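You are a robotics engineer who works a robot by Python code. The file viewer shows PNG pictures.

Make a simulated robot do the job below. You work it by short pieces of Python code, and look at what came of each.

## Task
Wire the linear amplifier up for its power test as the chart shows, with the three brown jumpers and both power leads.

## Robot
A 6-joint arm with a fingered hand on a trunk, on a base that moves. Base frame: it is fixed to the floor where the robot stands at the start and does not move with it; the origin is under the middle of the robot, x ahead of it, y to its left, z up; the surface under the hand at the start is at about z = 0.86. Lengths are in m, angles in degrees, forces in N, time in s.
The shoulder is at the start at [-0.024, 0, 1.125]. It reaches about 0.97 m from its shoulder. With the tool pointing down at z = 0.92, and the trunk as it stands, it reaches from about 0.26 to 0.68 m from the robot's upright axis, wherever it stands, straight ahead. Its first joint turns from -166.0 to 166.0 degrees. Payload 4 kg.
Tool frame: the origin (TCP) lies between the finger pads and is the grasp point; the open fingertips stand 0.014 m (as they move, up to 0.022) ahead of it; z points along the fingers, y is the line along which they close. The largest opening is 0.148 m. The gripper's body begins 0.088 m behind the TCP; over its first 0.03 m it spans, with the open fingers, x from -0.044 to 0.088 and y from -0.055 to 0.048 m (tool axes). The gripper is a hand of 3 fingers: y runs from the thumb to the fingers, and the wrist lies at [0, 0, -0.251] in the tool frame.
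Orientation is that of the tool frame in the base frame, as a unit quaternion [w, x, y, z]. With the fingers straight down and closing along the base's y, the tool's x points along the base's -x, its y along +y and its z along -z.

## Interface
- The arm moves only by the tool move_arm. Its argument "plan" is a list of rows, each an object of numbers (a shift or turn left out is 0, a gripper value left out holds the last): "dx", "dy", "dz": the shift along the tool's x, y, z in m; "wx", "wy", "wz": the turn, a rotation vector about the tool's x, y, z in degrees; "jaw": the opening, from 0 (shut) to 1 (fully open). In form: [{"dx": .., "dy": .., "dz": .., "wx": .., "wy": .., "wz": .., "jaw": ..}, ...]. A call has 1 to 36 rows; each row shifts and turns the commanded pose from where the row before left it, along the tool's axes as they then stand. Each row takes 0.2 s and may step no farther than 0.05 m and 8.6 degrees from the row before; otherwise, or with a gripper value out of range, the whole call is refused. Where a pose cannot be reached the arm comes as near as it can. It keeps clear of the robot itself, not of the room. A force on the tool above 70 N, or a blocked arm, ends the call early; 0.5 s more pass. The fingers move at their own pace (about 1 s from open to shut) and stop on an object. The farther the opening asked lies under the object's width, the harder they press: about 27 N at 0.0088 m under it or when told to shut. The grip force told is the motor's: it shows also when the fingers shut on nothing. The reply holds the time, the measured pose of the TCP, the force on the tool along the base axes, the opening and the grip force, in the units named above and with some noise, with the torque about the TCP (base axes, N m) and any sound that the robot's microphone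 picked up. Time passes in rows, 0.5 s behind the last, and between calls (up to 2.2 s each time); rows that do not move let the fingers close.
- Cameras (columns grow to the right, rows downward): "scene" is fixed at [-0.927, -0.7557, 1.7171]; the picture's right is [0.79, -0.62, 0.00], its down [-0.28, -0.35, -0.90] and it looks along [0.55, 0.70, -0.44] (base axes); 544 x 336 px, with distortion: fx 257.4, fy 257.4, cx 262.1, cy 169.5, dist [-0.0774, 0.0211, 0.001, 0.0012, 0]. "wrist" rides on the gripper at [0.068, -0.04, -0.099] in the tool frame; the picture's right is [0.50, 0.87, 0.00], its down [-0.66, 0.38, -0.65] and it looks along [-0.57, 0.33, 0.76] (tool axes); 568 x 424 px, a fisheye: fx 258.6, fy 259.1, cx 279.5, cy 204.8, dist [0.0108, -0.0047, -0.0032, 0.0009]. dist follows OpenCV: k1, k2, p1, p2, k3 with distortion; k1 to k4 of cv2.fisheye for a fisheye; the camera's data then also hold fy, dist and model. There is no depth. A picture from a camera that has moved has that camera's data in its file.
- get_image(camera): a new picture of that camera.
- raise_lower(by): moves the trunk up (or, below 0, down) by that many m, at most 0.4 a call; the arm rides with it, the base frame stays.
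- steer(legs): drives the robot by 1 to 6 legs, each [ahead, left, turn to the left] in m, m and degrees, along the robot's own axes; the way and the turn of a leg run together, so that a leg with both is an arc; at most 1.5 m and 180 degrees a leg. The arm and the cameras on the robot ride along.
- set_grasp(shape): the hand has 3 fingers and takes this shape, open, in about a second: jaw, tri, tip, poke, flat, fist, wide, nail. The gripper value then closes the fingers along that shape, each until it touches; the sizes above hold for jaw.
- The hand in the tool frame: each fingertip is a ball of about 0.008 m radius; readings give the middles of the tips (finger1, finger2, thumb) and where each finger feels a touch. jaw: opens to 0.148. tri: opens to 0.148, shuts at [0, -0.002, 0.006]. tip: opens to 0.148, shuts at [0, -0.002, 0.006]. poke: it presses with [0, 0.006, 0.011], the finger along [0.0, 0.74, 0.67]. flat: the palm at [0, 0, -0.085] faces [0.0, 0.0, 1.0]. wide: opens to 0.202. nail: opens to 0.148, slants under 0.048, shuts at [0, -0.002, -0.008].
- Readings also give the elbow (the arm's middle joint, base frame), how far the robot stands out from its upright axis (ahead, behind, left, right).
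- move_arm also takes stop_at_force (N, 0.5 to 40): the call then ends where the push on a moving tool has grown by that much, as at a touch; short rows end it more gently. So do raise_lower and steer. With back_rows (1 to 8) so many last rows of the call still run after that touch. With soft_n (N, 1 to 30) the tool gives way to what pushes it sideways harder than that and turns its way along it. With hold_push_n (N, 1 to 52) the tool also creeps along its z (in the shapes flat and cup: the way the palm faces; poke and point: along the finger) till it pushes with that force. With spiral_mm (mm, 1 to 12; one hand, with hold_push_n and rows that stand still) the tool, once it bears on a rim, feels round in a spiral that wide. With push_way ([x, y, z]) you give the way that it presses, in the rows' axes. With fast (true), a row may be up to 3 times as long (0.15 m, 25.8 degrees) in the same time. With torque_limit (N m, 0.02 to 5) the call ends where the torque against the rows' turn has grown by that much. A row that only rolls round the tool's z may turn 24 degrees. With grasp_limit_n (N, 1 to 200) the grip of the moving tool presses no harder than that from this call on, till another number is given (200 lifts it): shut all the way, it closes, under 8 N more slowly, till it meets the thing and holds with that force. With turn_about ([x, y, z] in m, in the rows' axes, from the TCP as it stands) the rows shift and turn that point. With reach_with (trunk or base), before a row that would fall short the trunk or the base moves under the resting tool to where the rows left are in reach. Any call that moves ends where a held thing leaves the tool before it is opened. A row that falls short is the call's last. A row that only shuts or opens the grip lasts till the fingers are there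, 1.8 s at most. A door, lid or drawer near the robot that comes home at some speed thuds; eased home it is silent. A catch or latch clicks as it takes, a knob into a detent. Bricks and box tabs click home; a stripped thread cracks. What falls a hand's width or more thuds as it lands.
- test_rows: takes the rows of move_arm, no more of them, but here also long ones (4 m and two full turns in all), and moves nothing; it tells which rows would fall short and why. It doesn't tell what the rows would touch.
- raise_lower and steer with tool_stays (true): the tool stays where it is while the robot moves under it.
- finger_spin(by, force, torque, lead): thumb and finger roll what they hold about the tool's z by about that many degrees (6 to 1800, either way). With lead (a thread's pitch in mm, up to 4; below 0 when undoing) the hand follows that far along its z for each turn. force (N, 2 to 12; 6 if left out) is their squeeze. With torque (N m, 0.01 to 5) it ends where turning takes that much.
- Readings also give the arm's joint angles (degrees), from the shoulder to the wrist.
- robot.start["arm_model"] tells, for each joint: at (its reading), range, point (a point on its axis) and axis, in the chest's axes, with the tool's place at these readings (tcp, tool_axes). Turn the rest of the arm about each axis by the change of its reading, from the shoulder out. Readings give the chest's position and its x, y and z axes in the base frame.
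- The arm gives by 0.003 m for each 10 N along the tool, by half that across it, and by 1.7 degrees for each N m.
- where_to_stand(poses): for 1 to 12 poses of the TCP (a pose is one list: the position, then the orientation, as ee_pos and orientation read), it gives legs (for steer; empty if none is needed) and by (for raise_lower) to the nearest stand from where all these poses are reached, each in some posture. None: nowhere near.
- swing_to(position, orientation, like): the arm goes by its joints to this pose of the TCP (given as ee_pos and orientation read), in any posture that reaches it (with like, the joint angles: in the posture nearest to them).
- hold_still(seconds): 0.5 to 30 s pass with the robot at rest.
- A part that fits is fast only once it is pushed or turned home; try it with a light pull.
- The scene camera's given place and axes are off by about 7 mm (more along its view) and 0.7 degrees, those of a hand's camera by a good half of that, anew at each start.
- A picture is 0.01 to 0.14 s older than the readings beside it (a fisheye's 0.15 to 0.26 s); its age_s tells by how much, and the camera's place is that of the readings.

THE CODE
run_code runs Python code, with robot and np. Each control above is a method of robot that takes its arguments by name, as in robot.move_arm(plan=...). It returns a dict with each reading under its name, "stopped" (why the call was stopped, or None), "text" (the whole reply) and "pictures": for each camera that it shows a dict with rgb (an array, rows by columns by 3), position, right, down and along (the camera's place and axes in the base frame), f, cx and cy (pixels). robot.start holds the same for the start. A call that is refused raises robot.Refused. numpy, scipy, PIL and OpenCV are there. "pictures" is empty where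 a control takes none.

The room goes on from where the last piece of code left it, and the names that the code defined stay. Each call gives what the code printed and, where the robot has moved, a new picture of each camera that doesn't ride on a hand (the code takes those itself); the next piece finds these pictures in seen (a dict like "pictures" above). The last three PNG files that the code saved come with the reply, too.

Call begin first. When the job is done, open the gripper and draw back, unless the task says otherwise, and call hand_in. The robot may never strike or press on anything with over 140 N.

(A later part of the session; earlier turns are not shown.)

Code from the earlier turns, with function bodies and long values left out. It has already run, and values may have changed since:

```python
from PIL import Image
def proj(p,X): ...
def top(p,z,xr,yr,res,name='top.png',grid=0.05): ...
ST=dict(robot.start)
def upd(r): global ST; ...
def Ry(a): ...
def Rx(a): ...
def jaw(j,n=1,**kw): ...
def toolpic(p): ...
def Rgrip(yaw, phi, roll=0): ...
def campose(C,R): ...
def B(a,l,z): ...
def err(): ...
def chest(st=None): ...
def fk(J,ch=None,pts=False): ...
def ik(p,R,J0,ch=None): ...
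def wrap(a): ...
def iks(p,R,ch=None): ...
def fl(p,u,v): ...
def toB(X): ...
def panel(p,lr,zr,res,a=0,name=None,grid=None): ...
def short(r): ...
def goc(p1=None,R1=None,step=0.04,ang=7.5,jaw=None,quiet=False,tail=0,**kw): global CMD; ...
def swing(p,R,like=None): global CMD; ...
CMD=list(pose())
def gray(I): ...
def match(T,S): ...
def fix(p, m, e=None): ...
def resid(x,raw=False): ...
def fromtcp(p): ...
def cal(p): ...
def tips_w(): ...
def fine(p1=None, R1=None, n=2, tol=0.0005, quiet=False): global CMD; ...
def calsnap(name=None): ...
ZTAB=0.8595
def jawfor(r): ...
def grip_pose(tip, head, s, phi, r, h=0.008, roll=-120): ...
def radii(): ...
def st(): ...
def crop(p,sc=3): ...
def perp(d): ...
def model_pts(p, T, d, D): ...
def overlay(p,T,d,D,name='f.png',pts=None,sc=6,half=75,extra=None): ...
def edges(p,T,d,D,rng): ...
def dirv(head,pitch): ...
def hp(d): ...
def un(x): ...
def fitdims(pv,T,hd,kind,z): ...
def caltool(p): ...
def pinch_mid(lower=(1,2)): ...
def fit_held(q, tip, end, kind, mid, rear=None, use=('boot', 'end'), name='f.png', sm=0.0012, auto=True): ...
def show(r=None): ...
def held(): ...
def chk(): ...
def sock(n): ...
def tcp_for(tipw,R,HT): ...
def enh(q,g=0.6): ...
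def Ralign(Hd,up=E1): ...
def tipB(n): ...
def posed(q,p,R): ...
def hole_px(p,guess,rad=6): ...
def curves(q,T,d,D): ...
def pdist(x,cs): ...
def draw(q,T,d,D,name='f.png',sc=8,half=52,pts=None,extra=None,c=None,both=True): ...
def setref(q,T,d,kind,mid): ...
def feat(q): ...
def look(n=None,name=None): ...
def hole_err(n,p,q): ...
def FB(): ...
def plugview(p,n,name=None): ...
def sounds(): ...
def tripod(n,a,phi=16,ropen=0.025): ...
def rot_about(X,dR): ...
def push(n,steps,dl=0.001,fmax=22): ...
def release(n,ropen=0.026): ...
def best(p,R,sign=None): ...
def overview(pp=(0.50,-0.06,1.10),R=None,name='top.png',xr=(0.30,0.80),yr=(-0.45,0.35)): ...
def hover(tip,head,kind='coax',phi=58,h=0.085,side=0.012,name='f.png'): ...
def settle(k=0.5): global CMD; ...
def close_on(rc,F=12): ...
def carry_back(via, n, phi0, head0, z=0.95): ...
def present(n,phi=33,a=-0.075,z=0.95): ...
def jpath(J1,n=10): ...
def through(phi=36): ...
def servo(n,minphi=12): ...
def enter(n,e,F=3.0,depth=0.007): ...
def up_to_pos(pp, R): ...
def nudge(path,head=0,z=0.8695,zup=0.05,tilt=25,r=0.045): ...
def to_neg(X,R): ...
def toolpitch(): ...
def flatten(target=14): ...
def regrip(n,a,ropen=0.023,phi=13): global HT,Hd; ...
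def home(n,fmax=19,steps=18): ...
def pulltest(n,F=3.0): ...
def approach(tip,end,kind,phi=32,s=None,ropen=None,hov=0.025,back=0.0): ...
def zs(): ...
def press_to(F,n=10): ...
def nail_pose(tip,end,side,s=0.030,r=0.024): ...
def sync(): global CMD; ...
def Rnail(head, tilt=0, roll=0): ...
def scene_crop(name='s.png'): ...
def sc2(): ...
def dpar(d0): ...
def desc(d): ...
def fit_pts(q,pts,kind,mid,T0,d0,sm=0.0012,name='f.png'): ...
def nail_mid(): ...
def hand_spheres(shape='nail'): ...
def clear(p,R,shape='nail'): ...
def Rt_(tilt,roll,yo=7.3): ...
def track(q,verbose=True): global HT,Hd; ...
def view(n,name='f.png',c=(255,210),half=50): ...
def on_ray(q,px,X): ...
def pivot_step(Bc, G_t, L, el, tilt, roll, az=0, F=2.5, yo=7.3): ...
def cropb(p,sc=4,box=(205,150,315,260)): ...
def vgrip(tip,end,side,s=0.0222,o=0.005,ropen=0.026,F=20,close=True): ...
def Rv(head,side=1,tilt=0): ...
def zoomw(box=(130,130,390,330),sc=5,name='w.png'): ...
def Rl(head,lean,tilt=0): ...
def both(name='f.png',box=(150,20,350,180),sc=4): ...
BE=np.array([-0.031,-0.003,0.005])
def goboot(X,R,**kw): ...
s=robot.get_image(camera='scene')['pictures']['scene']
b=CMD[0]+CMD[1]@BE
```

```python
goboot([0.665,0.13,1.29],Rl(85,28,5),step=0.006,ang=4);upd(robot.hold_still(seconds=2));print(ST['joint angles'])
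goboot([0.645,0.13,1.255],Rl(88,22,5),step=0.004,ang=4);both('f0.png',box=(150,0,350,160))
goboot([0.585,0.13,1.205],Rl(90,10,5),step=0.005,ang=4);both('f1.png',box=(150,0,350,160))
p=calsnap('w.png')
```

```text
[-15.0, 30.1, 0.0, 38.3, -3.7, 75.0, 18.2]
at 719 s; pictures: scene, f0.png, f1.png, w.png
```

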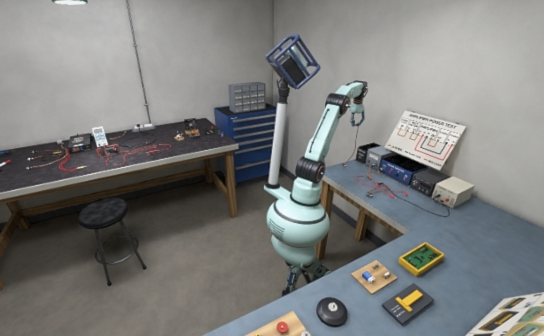

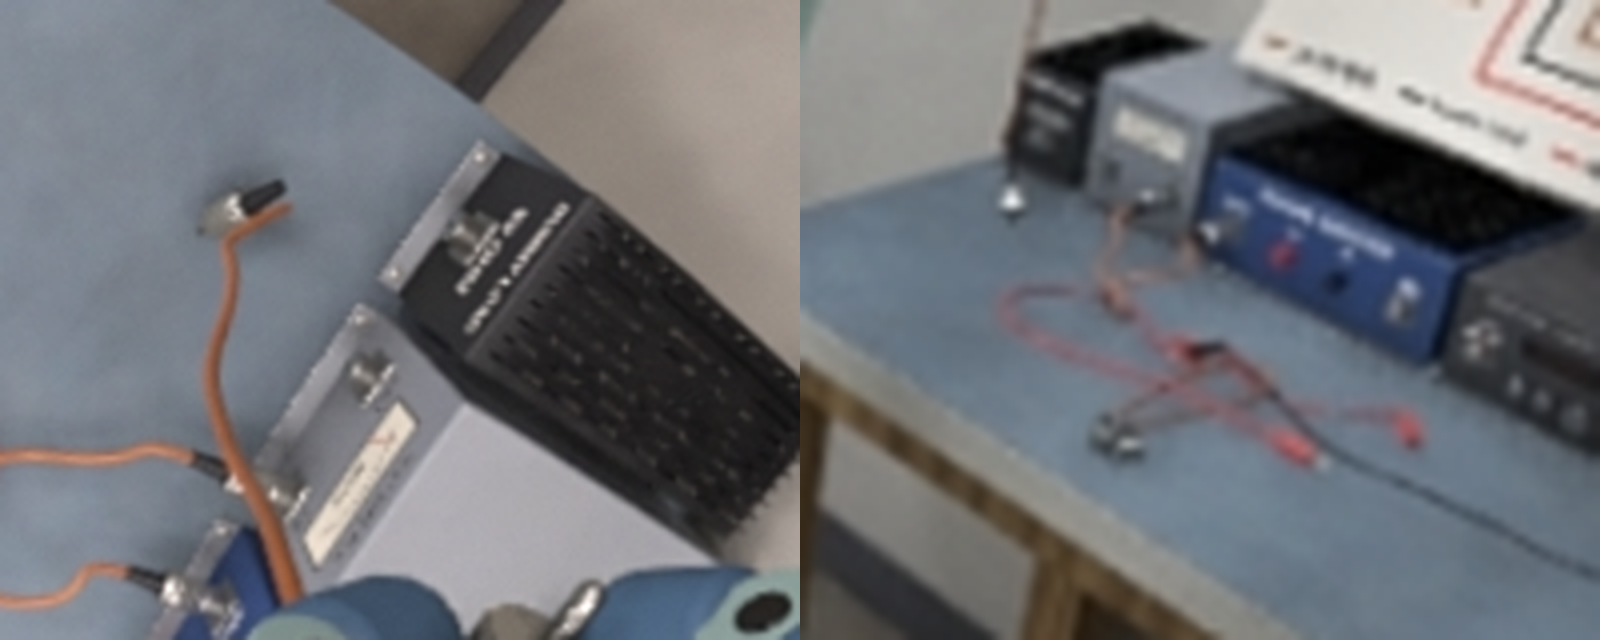

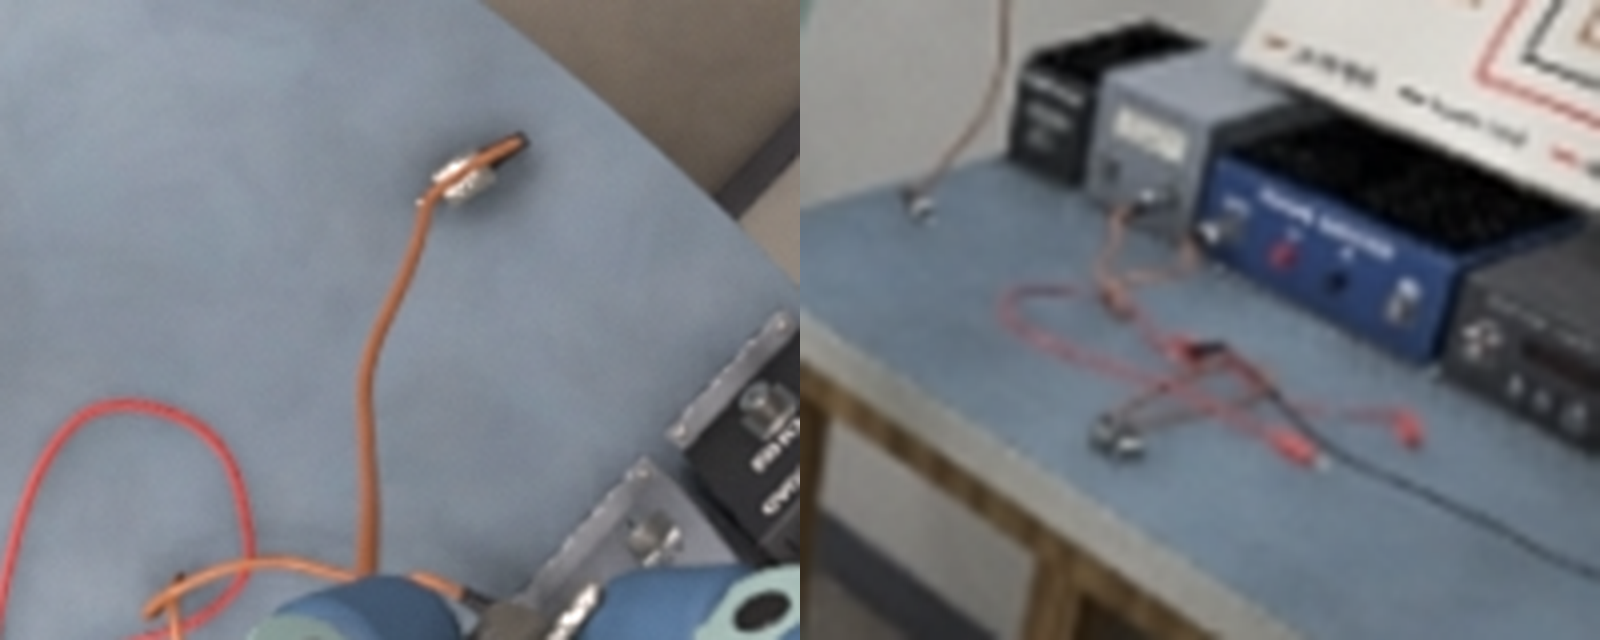

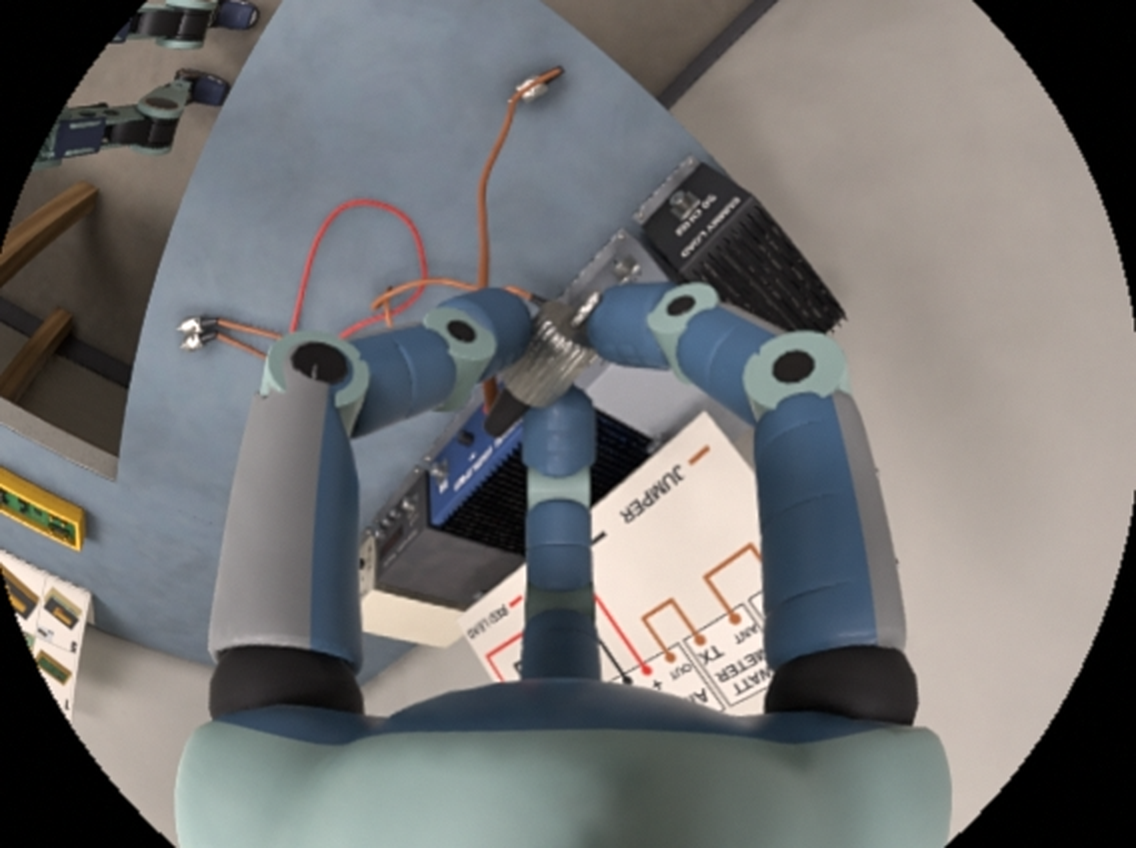

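```python
top(p,ZTAB+0.008,(0.40,0.78),(-0.05,0.35),0.0005,'f0.png',0.05)
goboot([0.50,0.15,1.16],Rl(110,0,8),step=0.008,ang=4)
goboot([0.41,0.16,1.11],Rl(130,0,8),step=0.008,ang=4)
goboot([0.36,0.16,1.07],Rl(150,0,8),step=0.006,ang=4);print(ST['joint angles'])
p=calsnap('w.png');top(p,ZTAB+0.008,(0.40,0.78),(-0.05,0.35),0.0005,'f1.png',0.05);
```

```text
[-24.2, 4.1, 0.0, 112.1, 4.3, 61.2, -38.1]
at 729 s; pictures: scene, f0.png, w.png, f1.png
```

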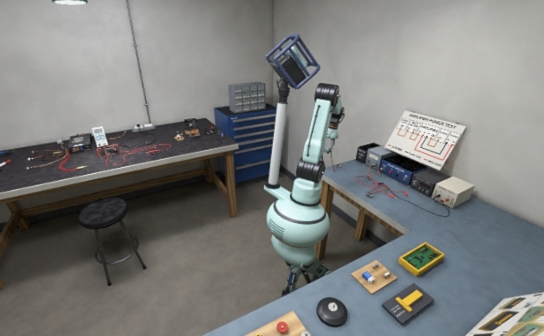

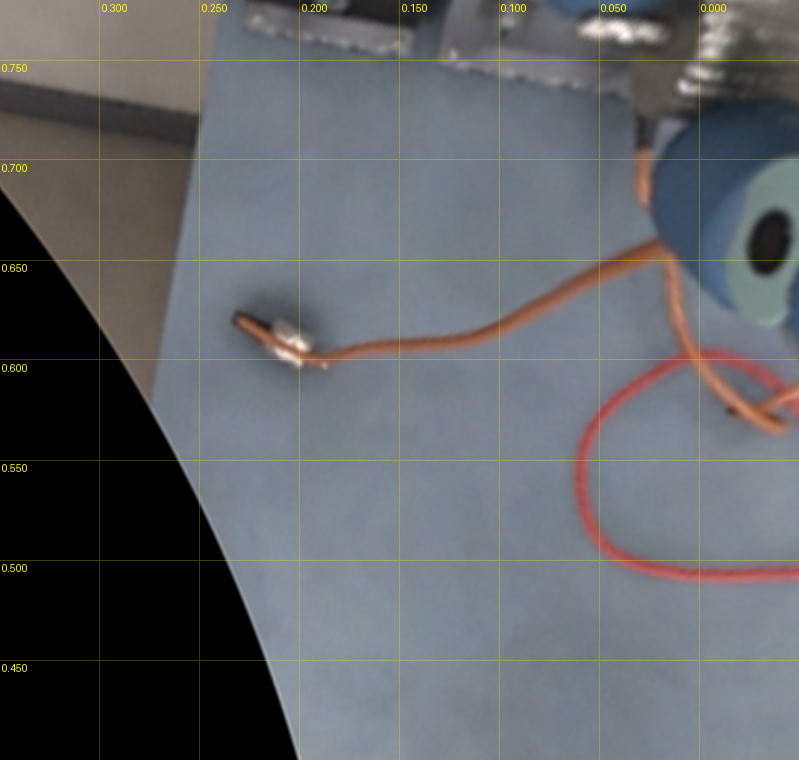

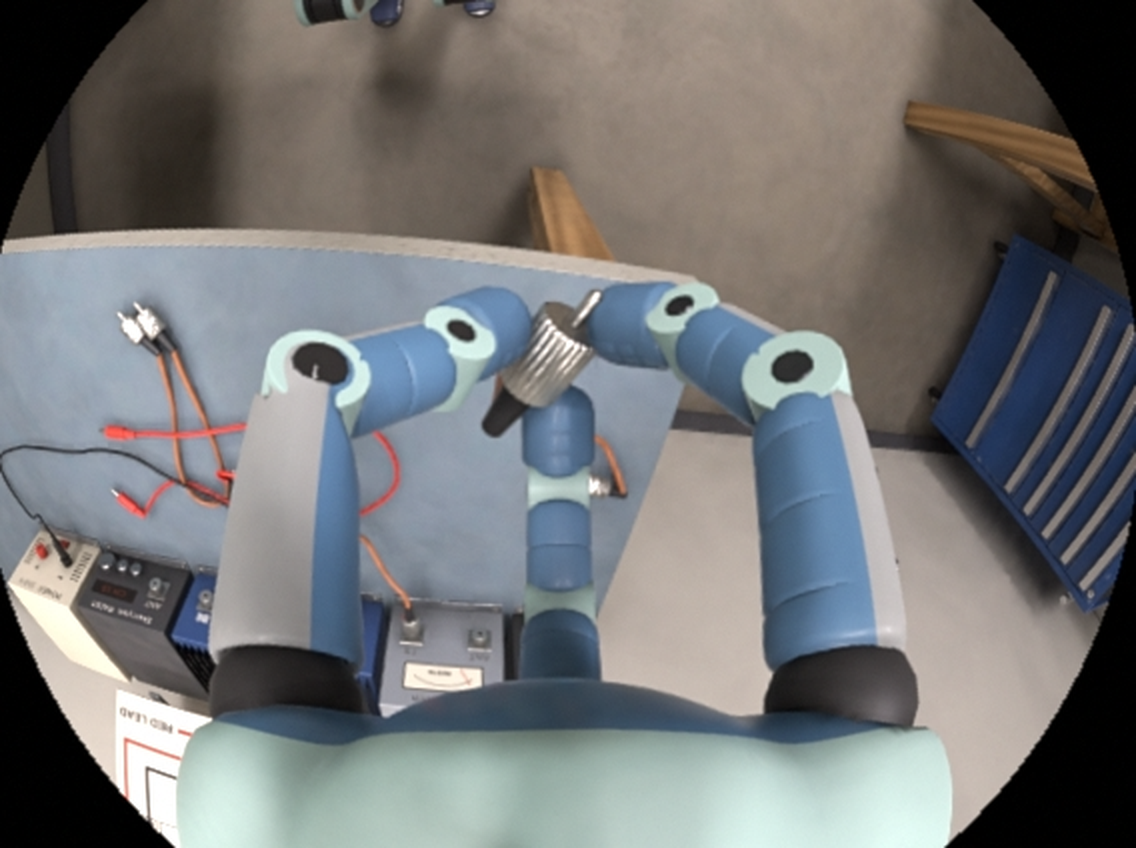

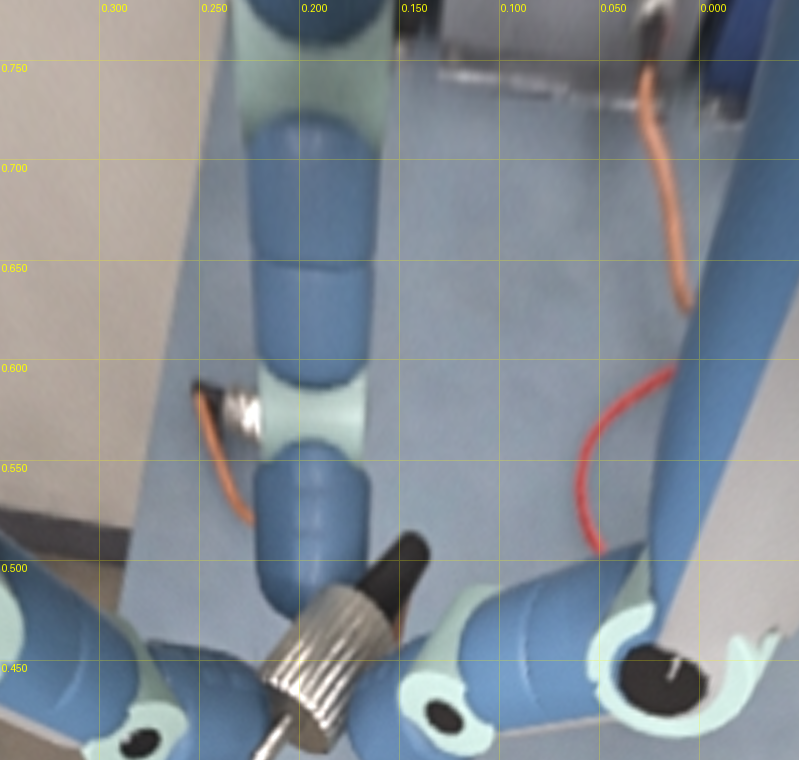

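```python
goboot([0.40,0.05,1.10],Rl(170,0,8),step=0.008,ang=4)
goboot([0.37,0.01,1.10],Rl(180,0,8),step=0.005,ang=4)
p=calsnap('w.png');top(p,ZTAB+0.008,(0.40,0.78),(-0.05,0.35),0.0005,'f1.png',0.05);scene_crop();
```

```text
at 736 s; pictures: scene, w.png, f1.png, s.png
```

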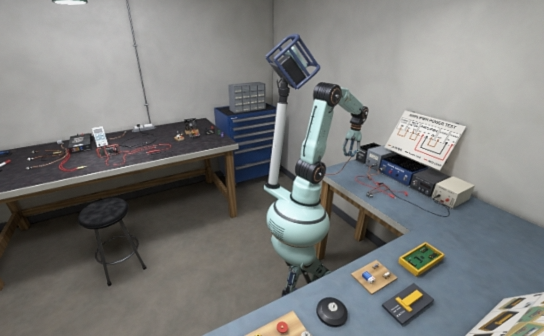

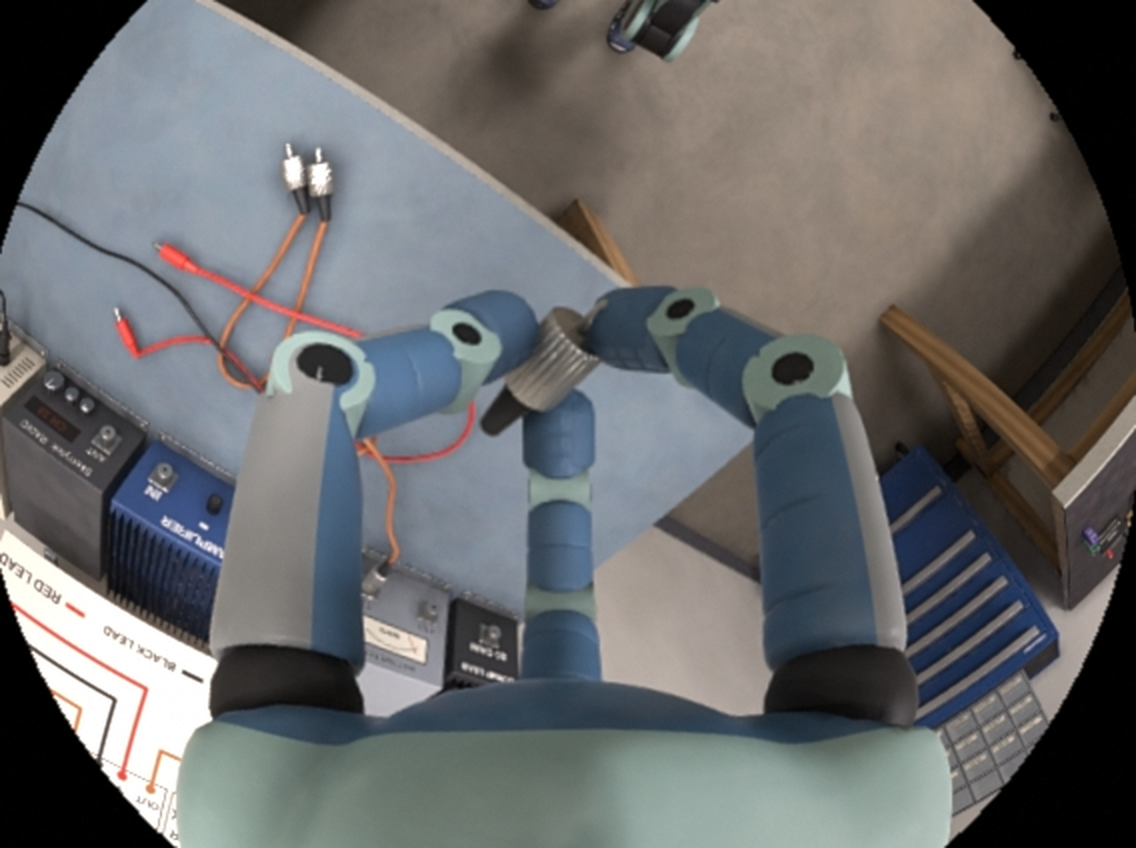

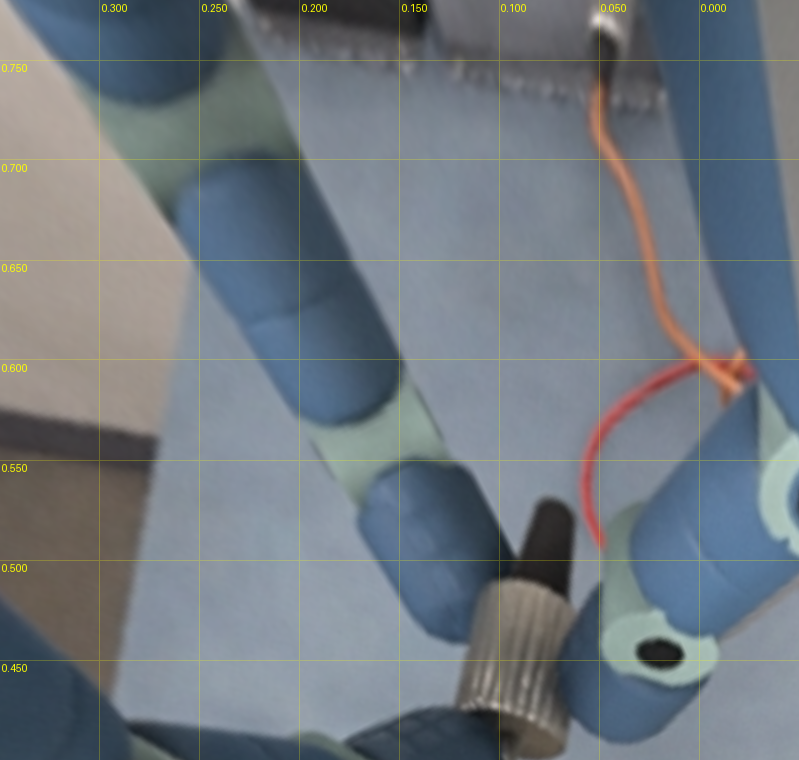

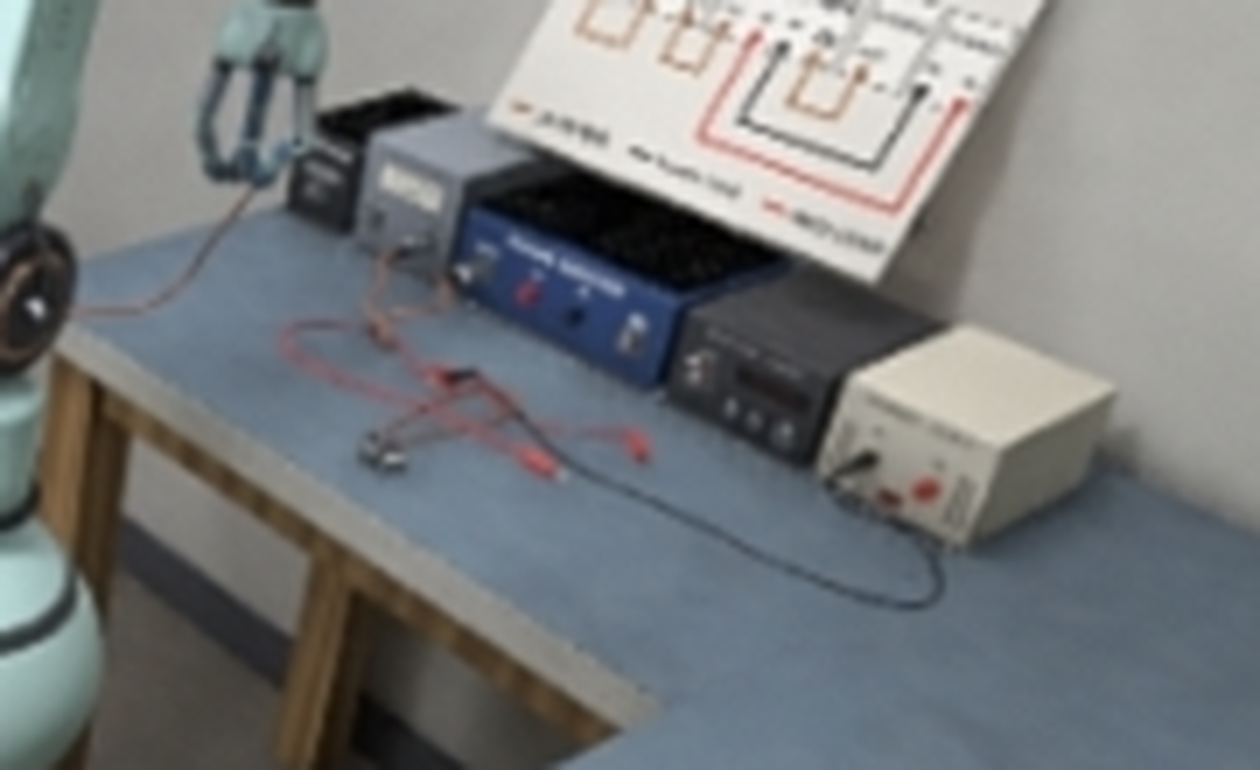

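```python
goboot([0.38,0.01,1.11],Rx(-22)@Rl(180,8,8),step=0.005,ang=4);print(ST['joint angles'],FB())
p=calsnap('w.png');top(p,ZTAB+0.008,(0.30,0.70),(-0.05,0.40),0.0005,'f1.png',0.05);
```

```text
[-17.6, -2.0, 0.0, 116.3, -24.8, 67.4, -60.6] [ 0.1 -0.3 -0.3]
at 738 s; pictures: scene, w.png, f1.png
```

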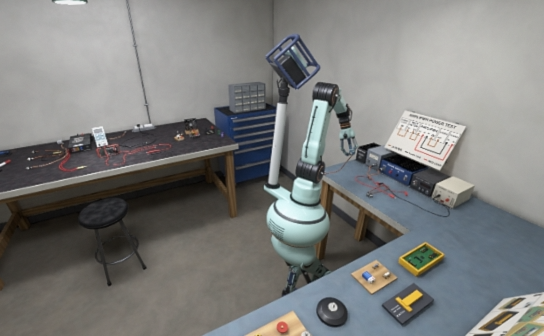

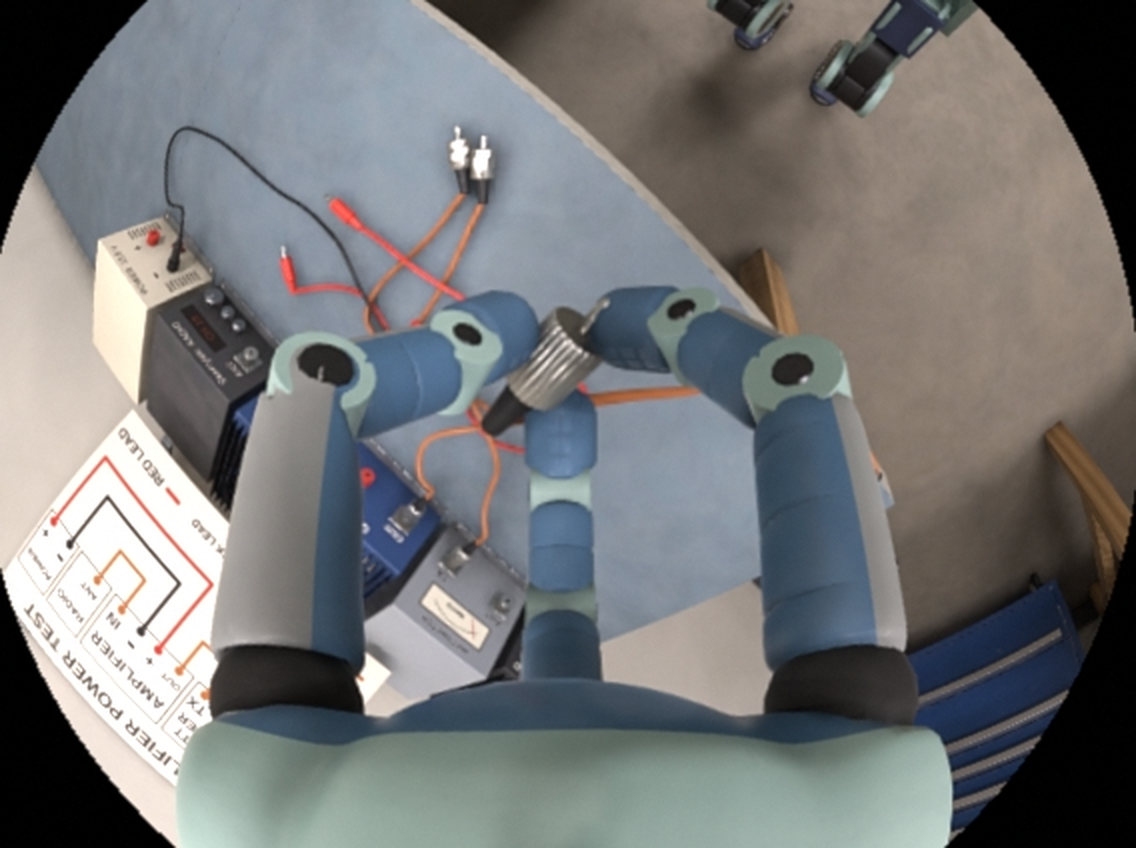

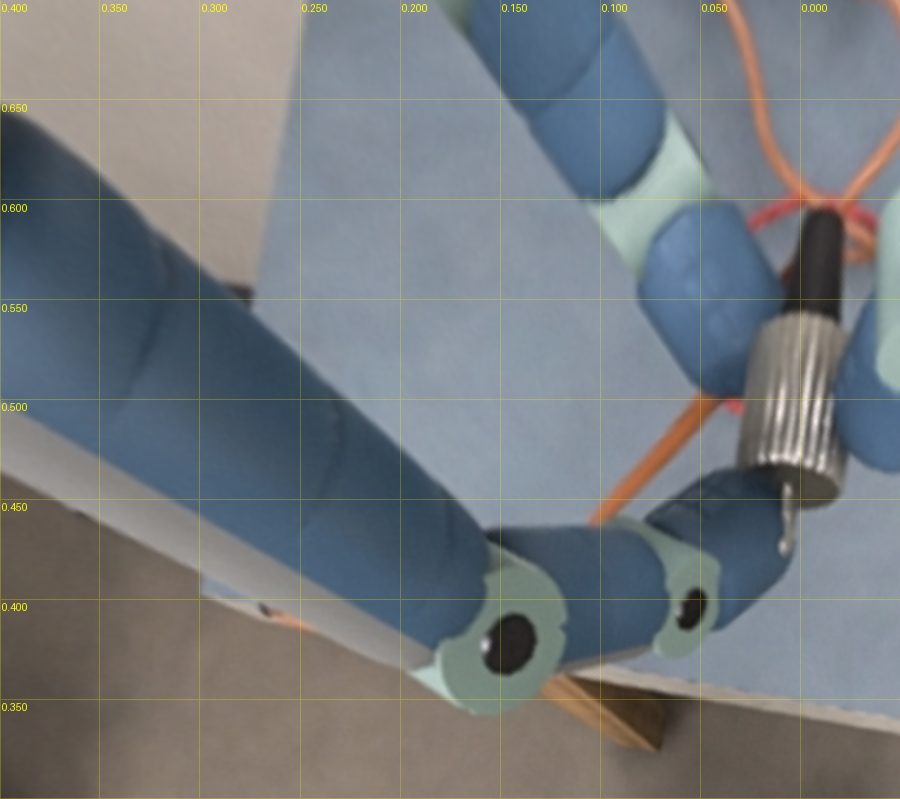

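```python
goboot([0.48,0.05,1.14],Rl(180,5,5),step=0.008,ang=4)
goboot([0.58,0.05,1.13],Rl(150,8,5),step=0.006,ang=4)
goboot([0.65,0.07,1.11],Rl(110,10,0),step=0.006,ang=4);print(ST['joint angles'],FB())
p=calsnap('w.png');top(p,ZTAB+0.008,(0.30,0.70),(-0.05,0.40),0.0005,'f1.png',0.05);scene_crop();
```

```text
[-9.8, 34.4, 0.0, 57.0, -2.9, 70.9, -10.0] [-0.2 -0.2 -0.8]
at 750 s; pictures: scene, w.png, f1.png, s.png
```

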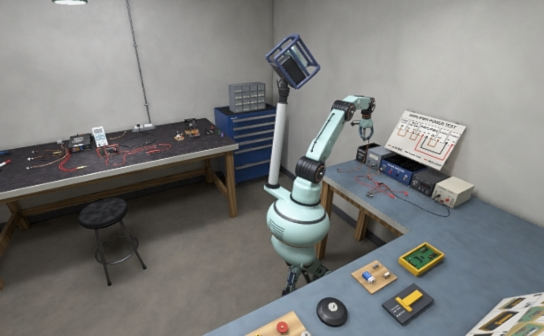

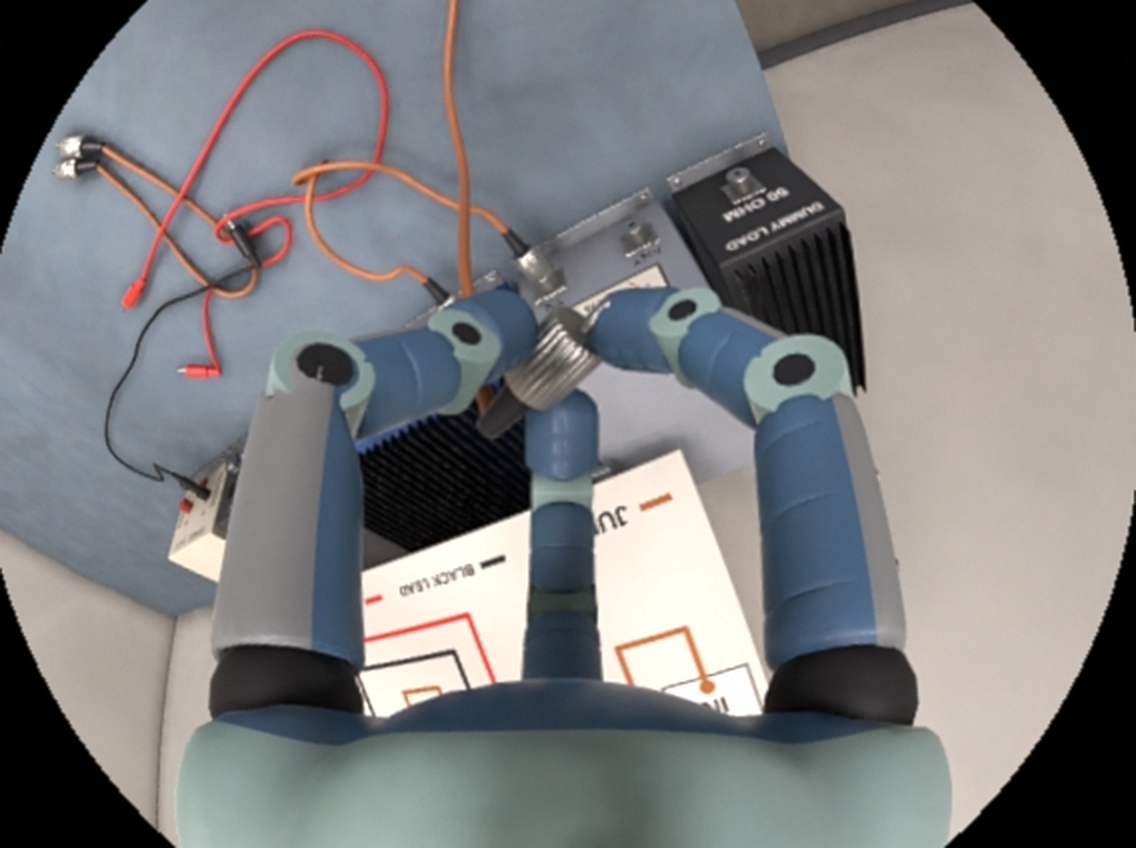

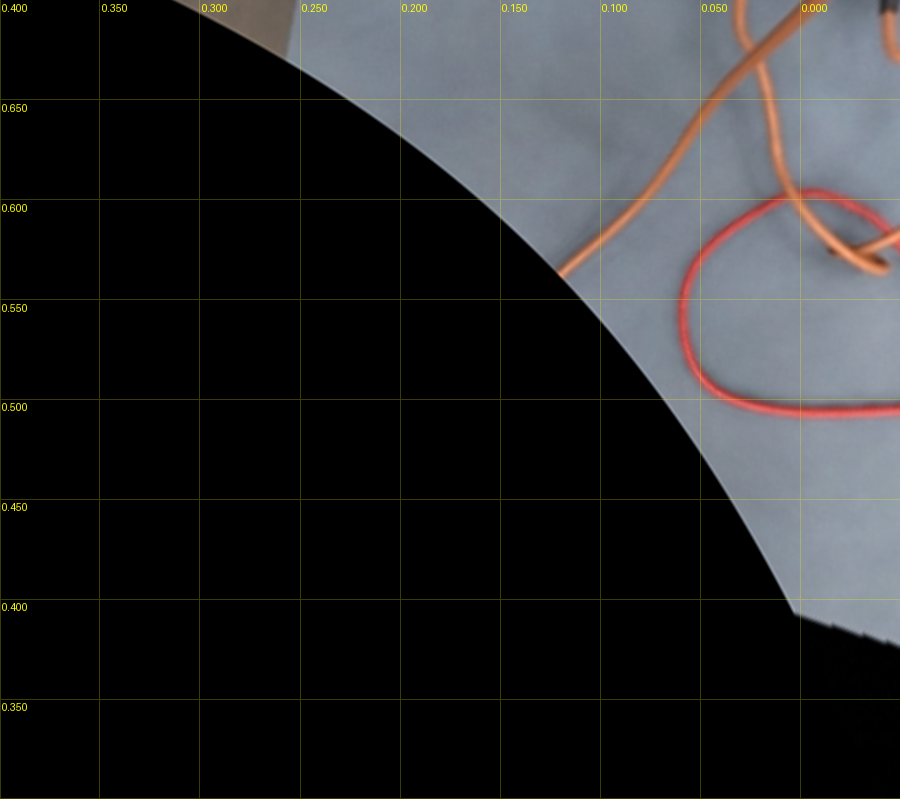

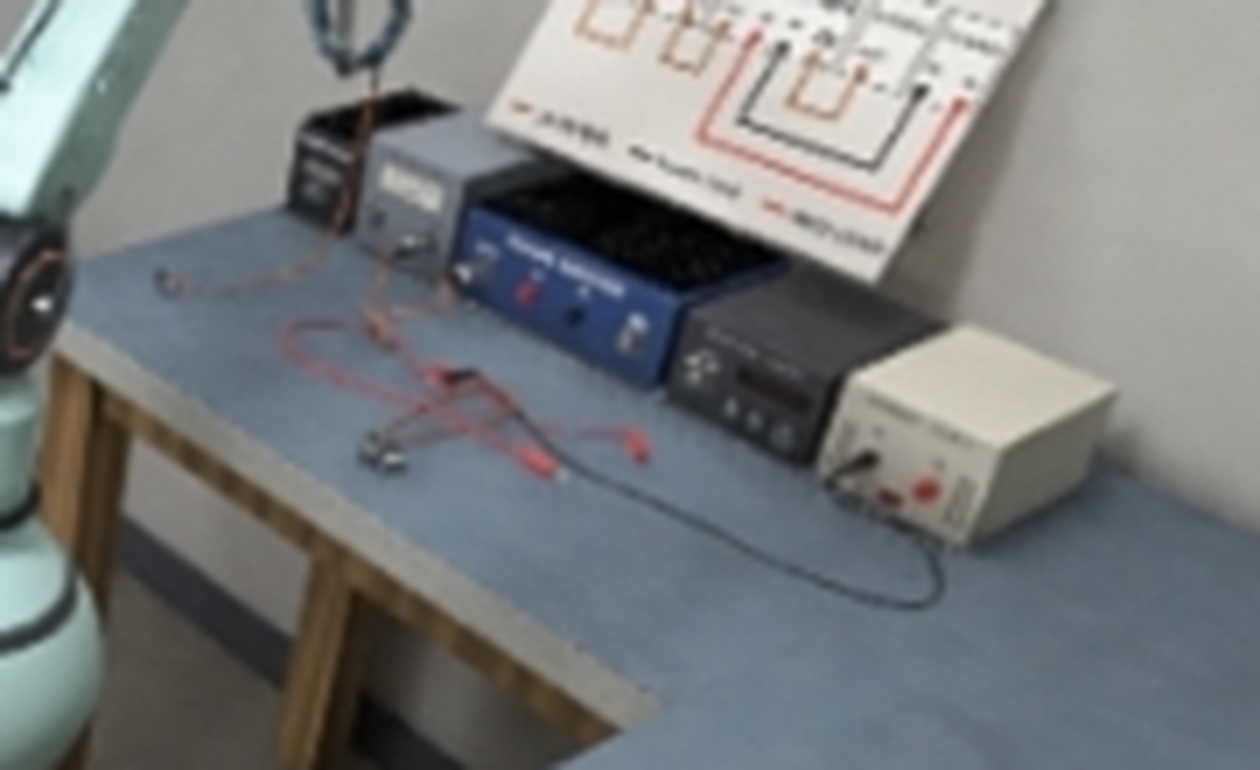

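```python
goboot([0.55,0.10,1.07],Rl(80,0,0),step=0.008,ang=5)
goboot([0.47,0.10,1.00],Rl(45,0,0),step=0.008,ang=5)
goboot([0.48,0.10,0.94],Rl(15,0,0),step=0.008,ang=5)
scene_crop('s.png')
goboot([0.56,0.11,0.90],Rl(5,0,0),step=0.008,ang=5)
goboot([0.625,0.135,0.885],Rl(0,0,0),step=0.008,ang=5);print(ST['joint angles'],FB())
p=calsnap('w.png');scene_crop('f.png');
```

```text
[-11.1, 58.3, 0.0, 47.0, -1.0, 67.1, 101.3] [-0.1  0.3  0.5]
at 764 s; pictures: scene, s.png, w.png, f.png
```

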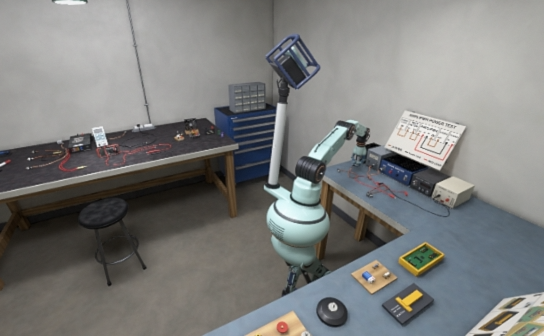

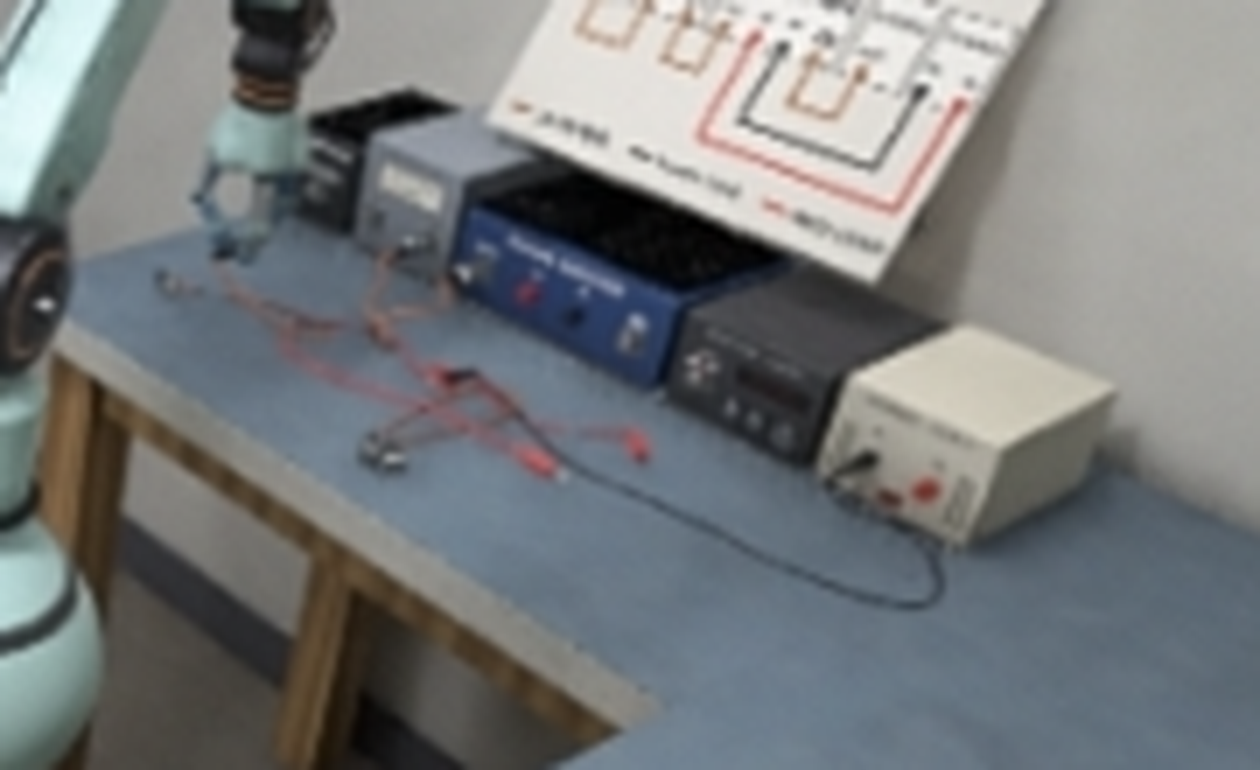

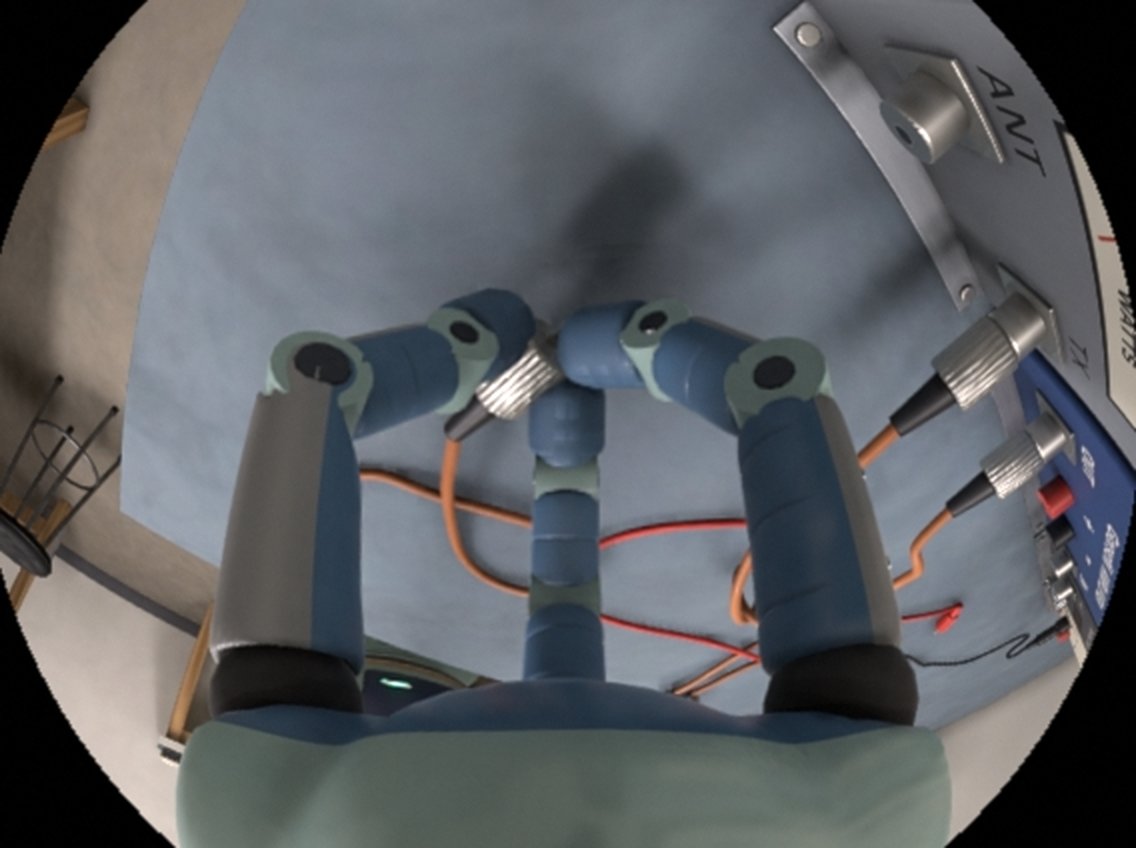

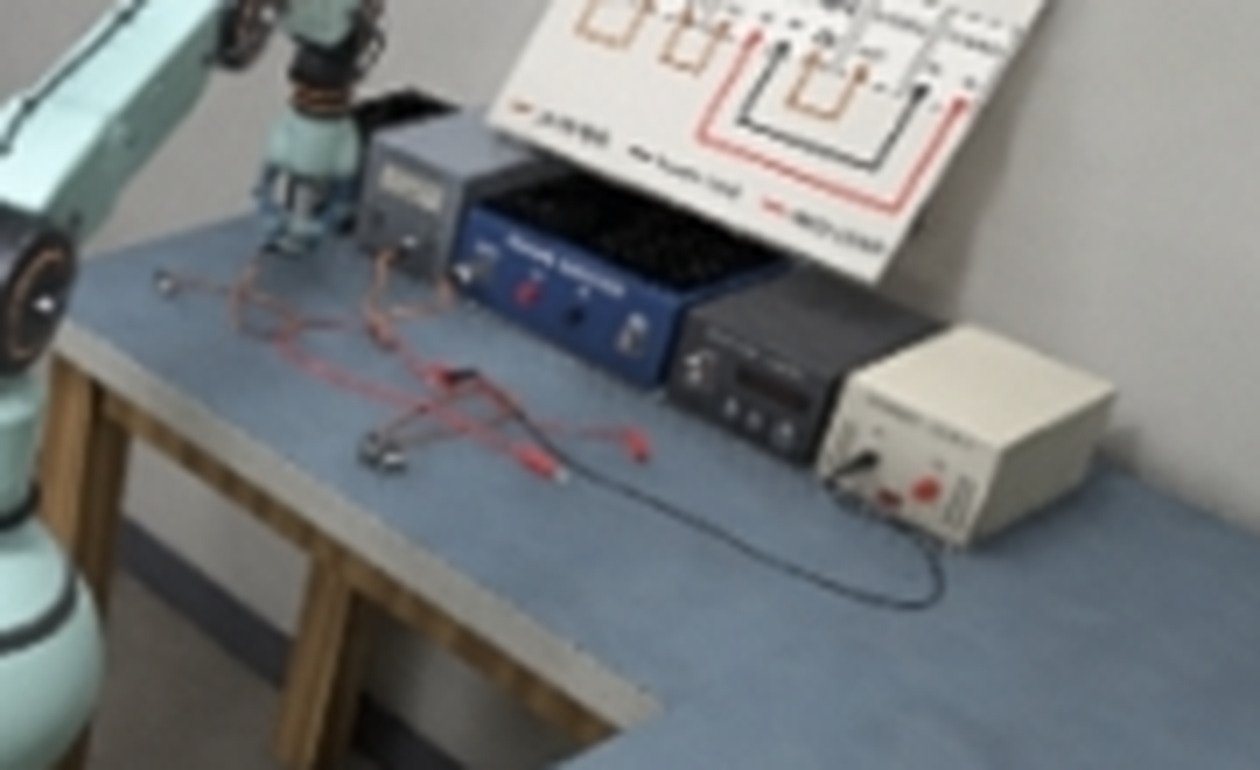

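```python
st()
goc(CMD[0]+[0,0,-0.02],quiet=True,step=0.002,stop_at_force=2);st()
jaw(jawfor(0.026),4);st()
goc(CMD[0]+[0,0,0.04],quiet=True,step=0.01)
p=overview(pp=(0.52,0.02,1.08))
```

```text
w 0.0188 gf 13.9 r,z [ 9.4  9.4 16.1] [2.2 3.1 4.9] F [0.1, -0.51, -0.31] touch [[0.0089, -0.0011, 0.004], [-0.0064, 0.0025, 0.0029], [0.0, -0.0153, 0.0048]] pos [0.6531, 0.1332, 0.8953]  
t 766.4 pos [0.6557, 0.1353, 0.8737] F [0.0, 1.2, 0.3] w 0.0193 gf 14.0 J [-11.1, 60.2, 0.0, 46.6, -1.1, 65.6, 101.4] stopped in row 11: the force on the tool changed by as much as was ask
   err mm [0. 0. 0.] deg [0. 0. 0.]
w 0.0193 gf 14.0 r,z [ 8.3 10.  16.1] [2.  3.3 4.9] F [0.0, 1.2, 0.3] touch [[0.0081, -0.0007, 0.0046], [-0.0069, 0.0026, 0.0031], [-0.0004, -0.0146, 0.0051]] pos [0.6557, 0.1353, 0.8737] stopped in row 11: the force on the tool changed by as much as was asked; the commanded pose now lies on the row's line, as far along as the tool got 
w 0.036 gf 0.1 r,z [27.  25.3 25.9] [5.6 5.6 6.1] F [-0.02, -0.03, 1.0] touch [[0.0204, 0.0135, 0.0148], None, None] pos [0.6545, 0.1344, 0.8731]
at 778 s; pictures: scene, w.png, top.png
```

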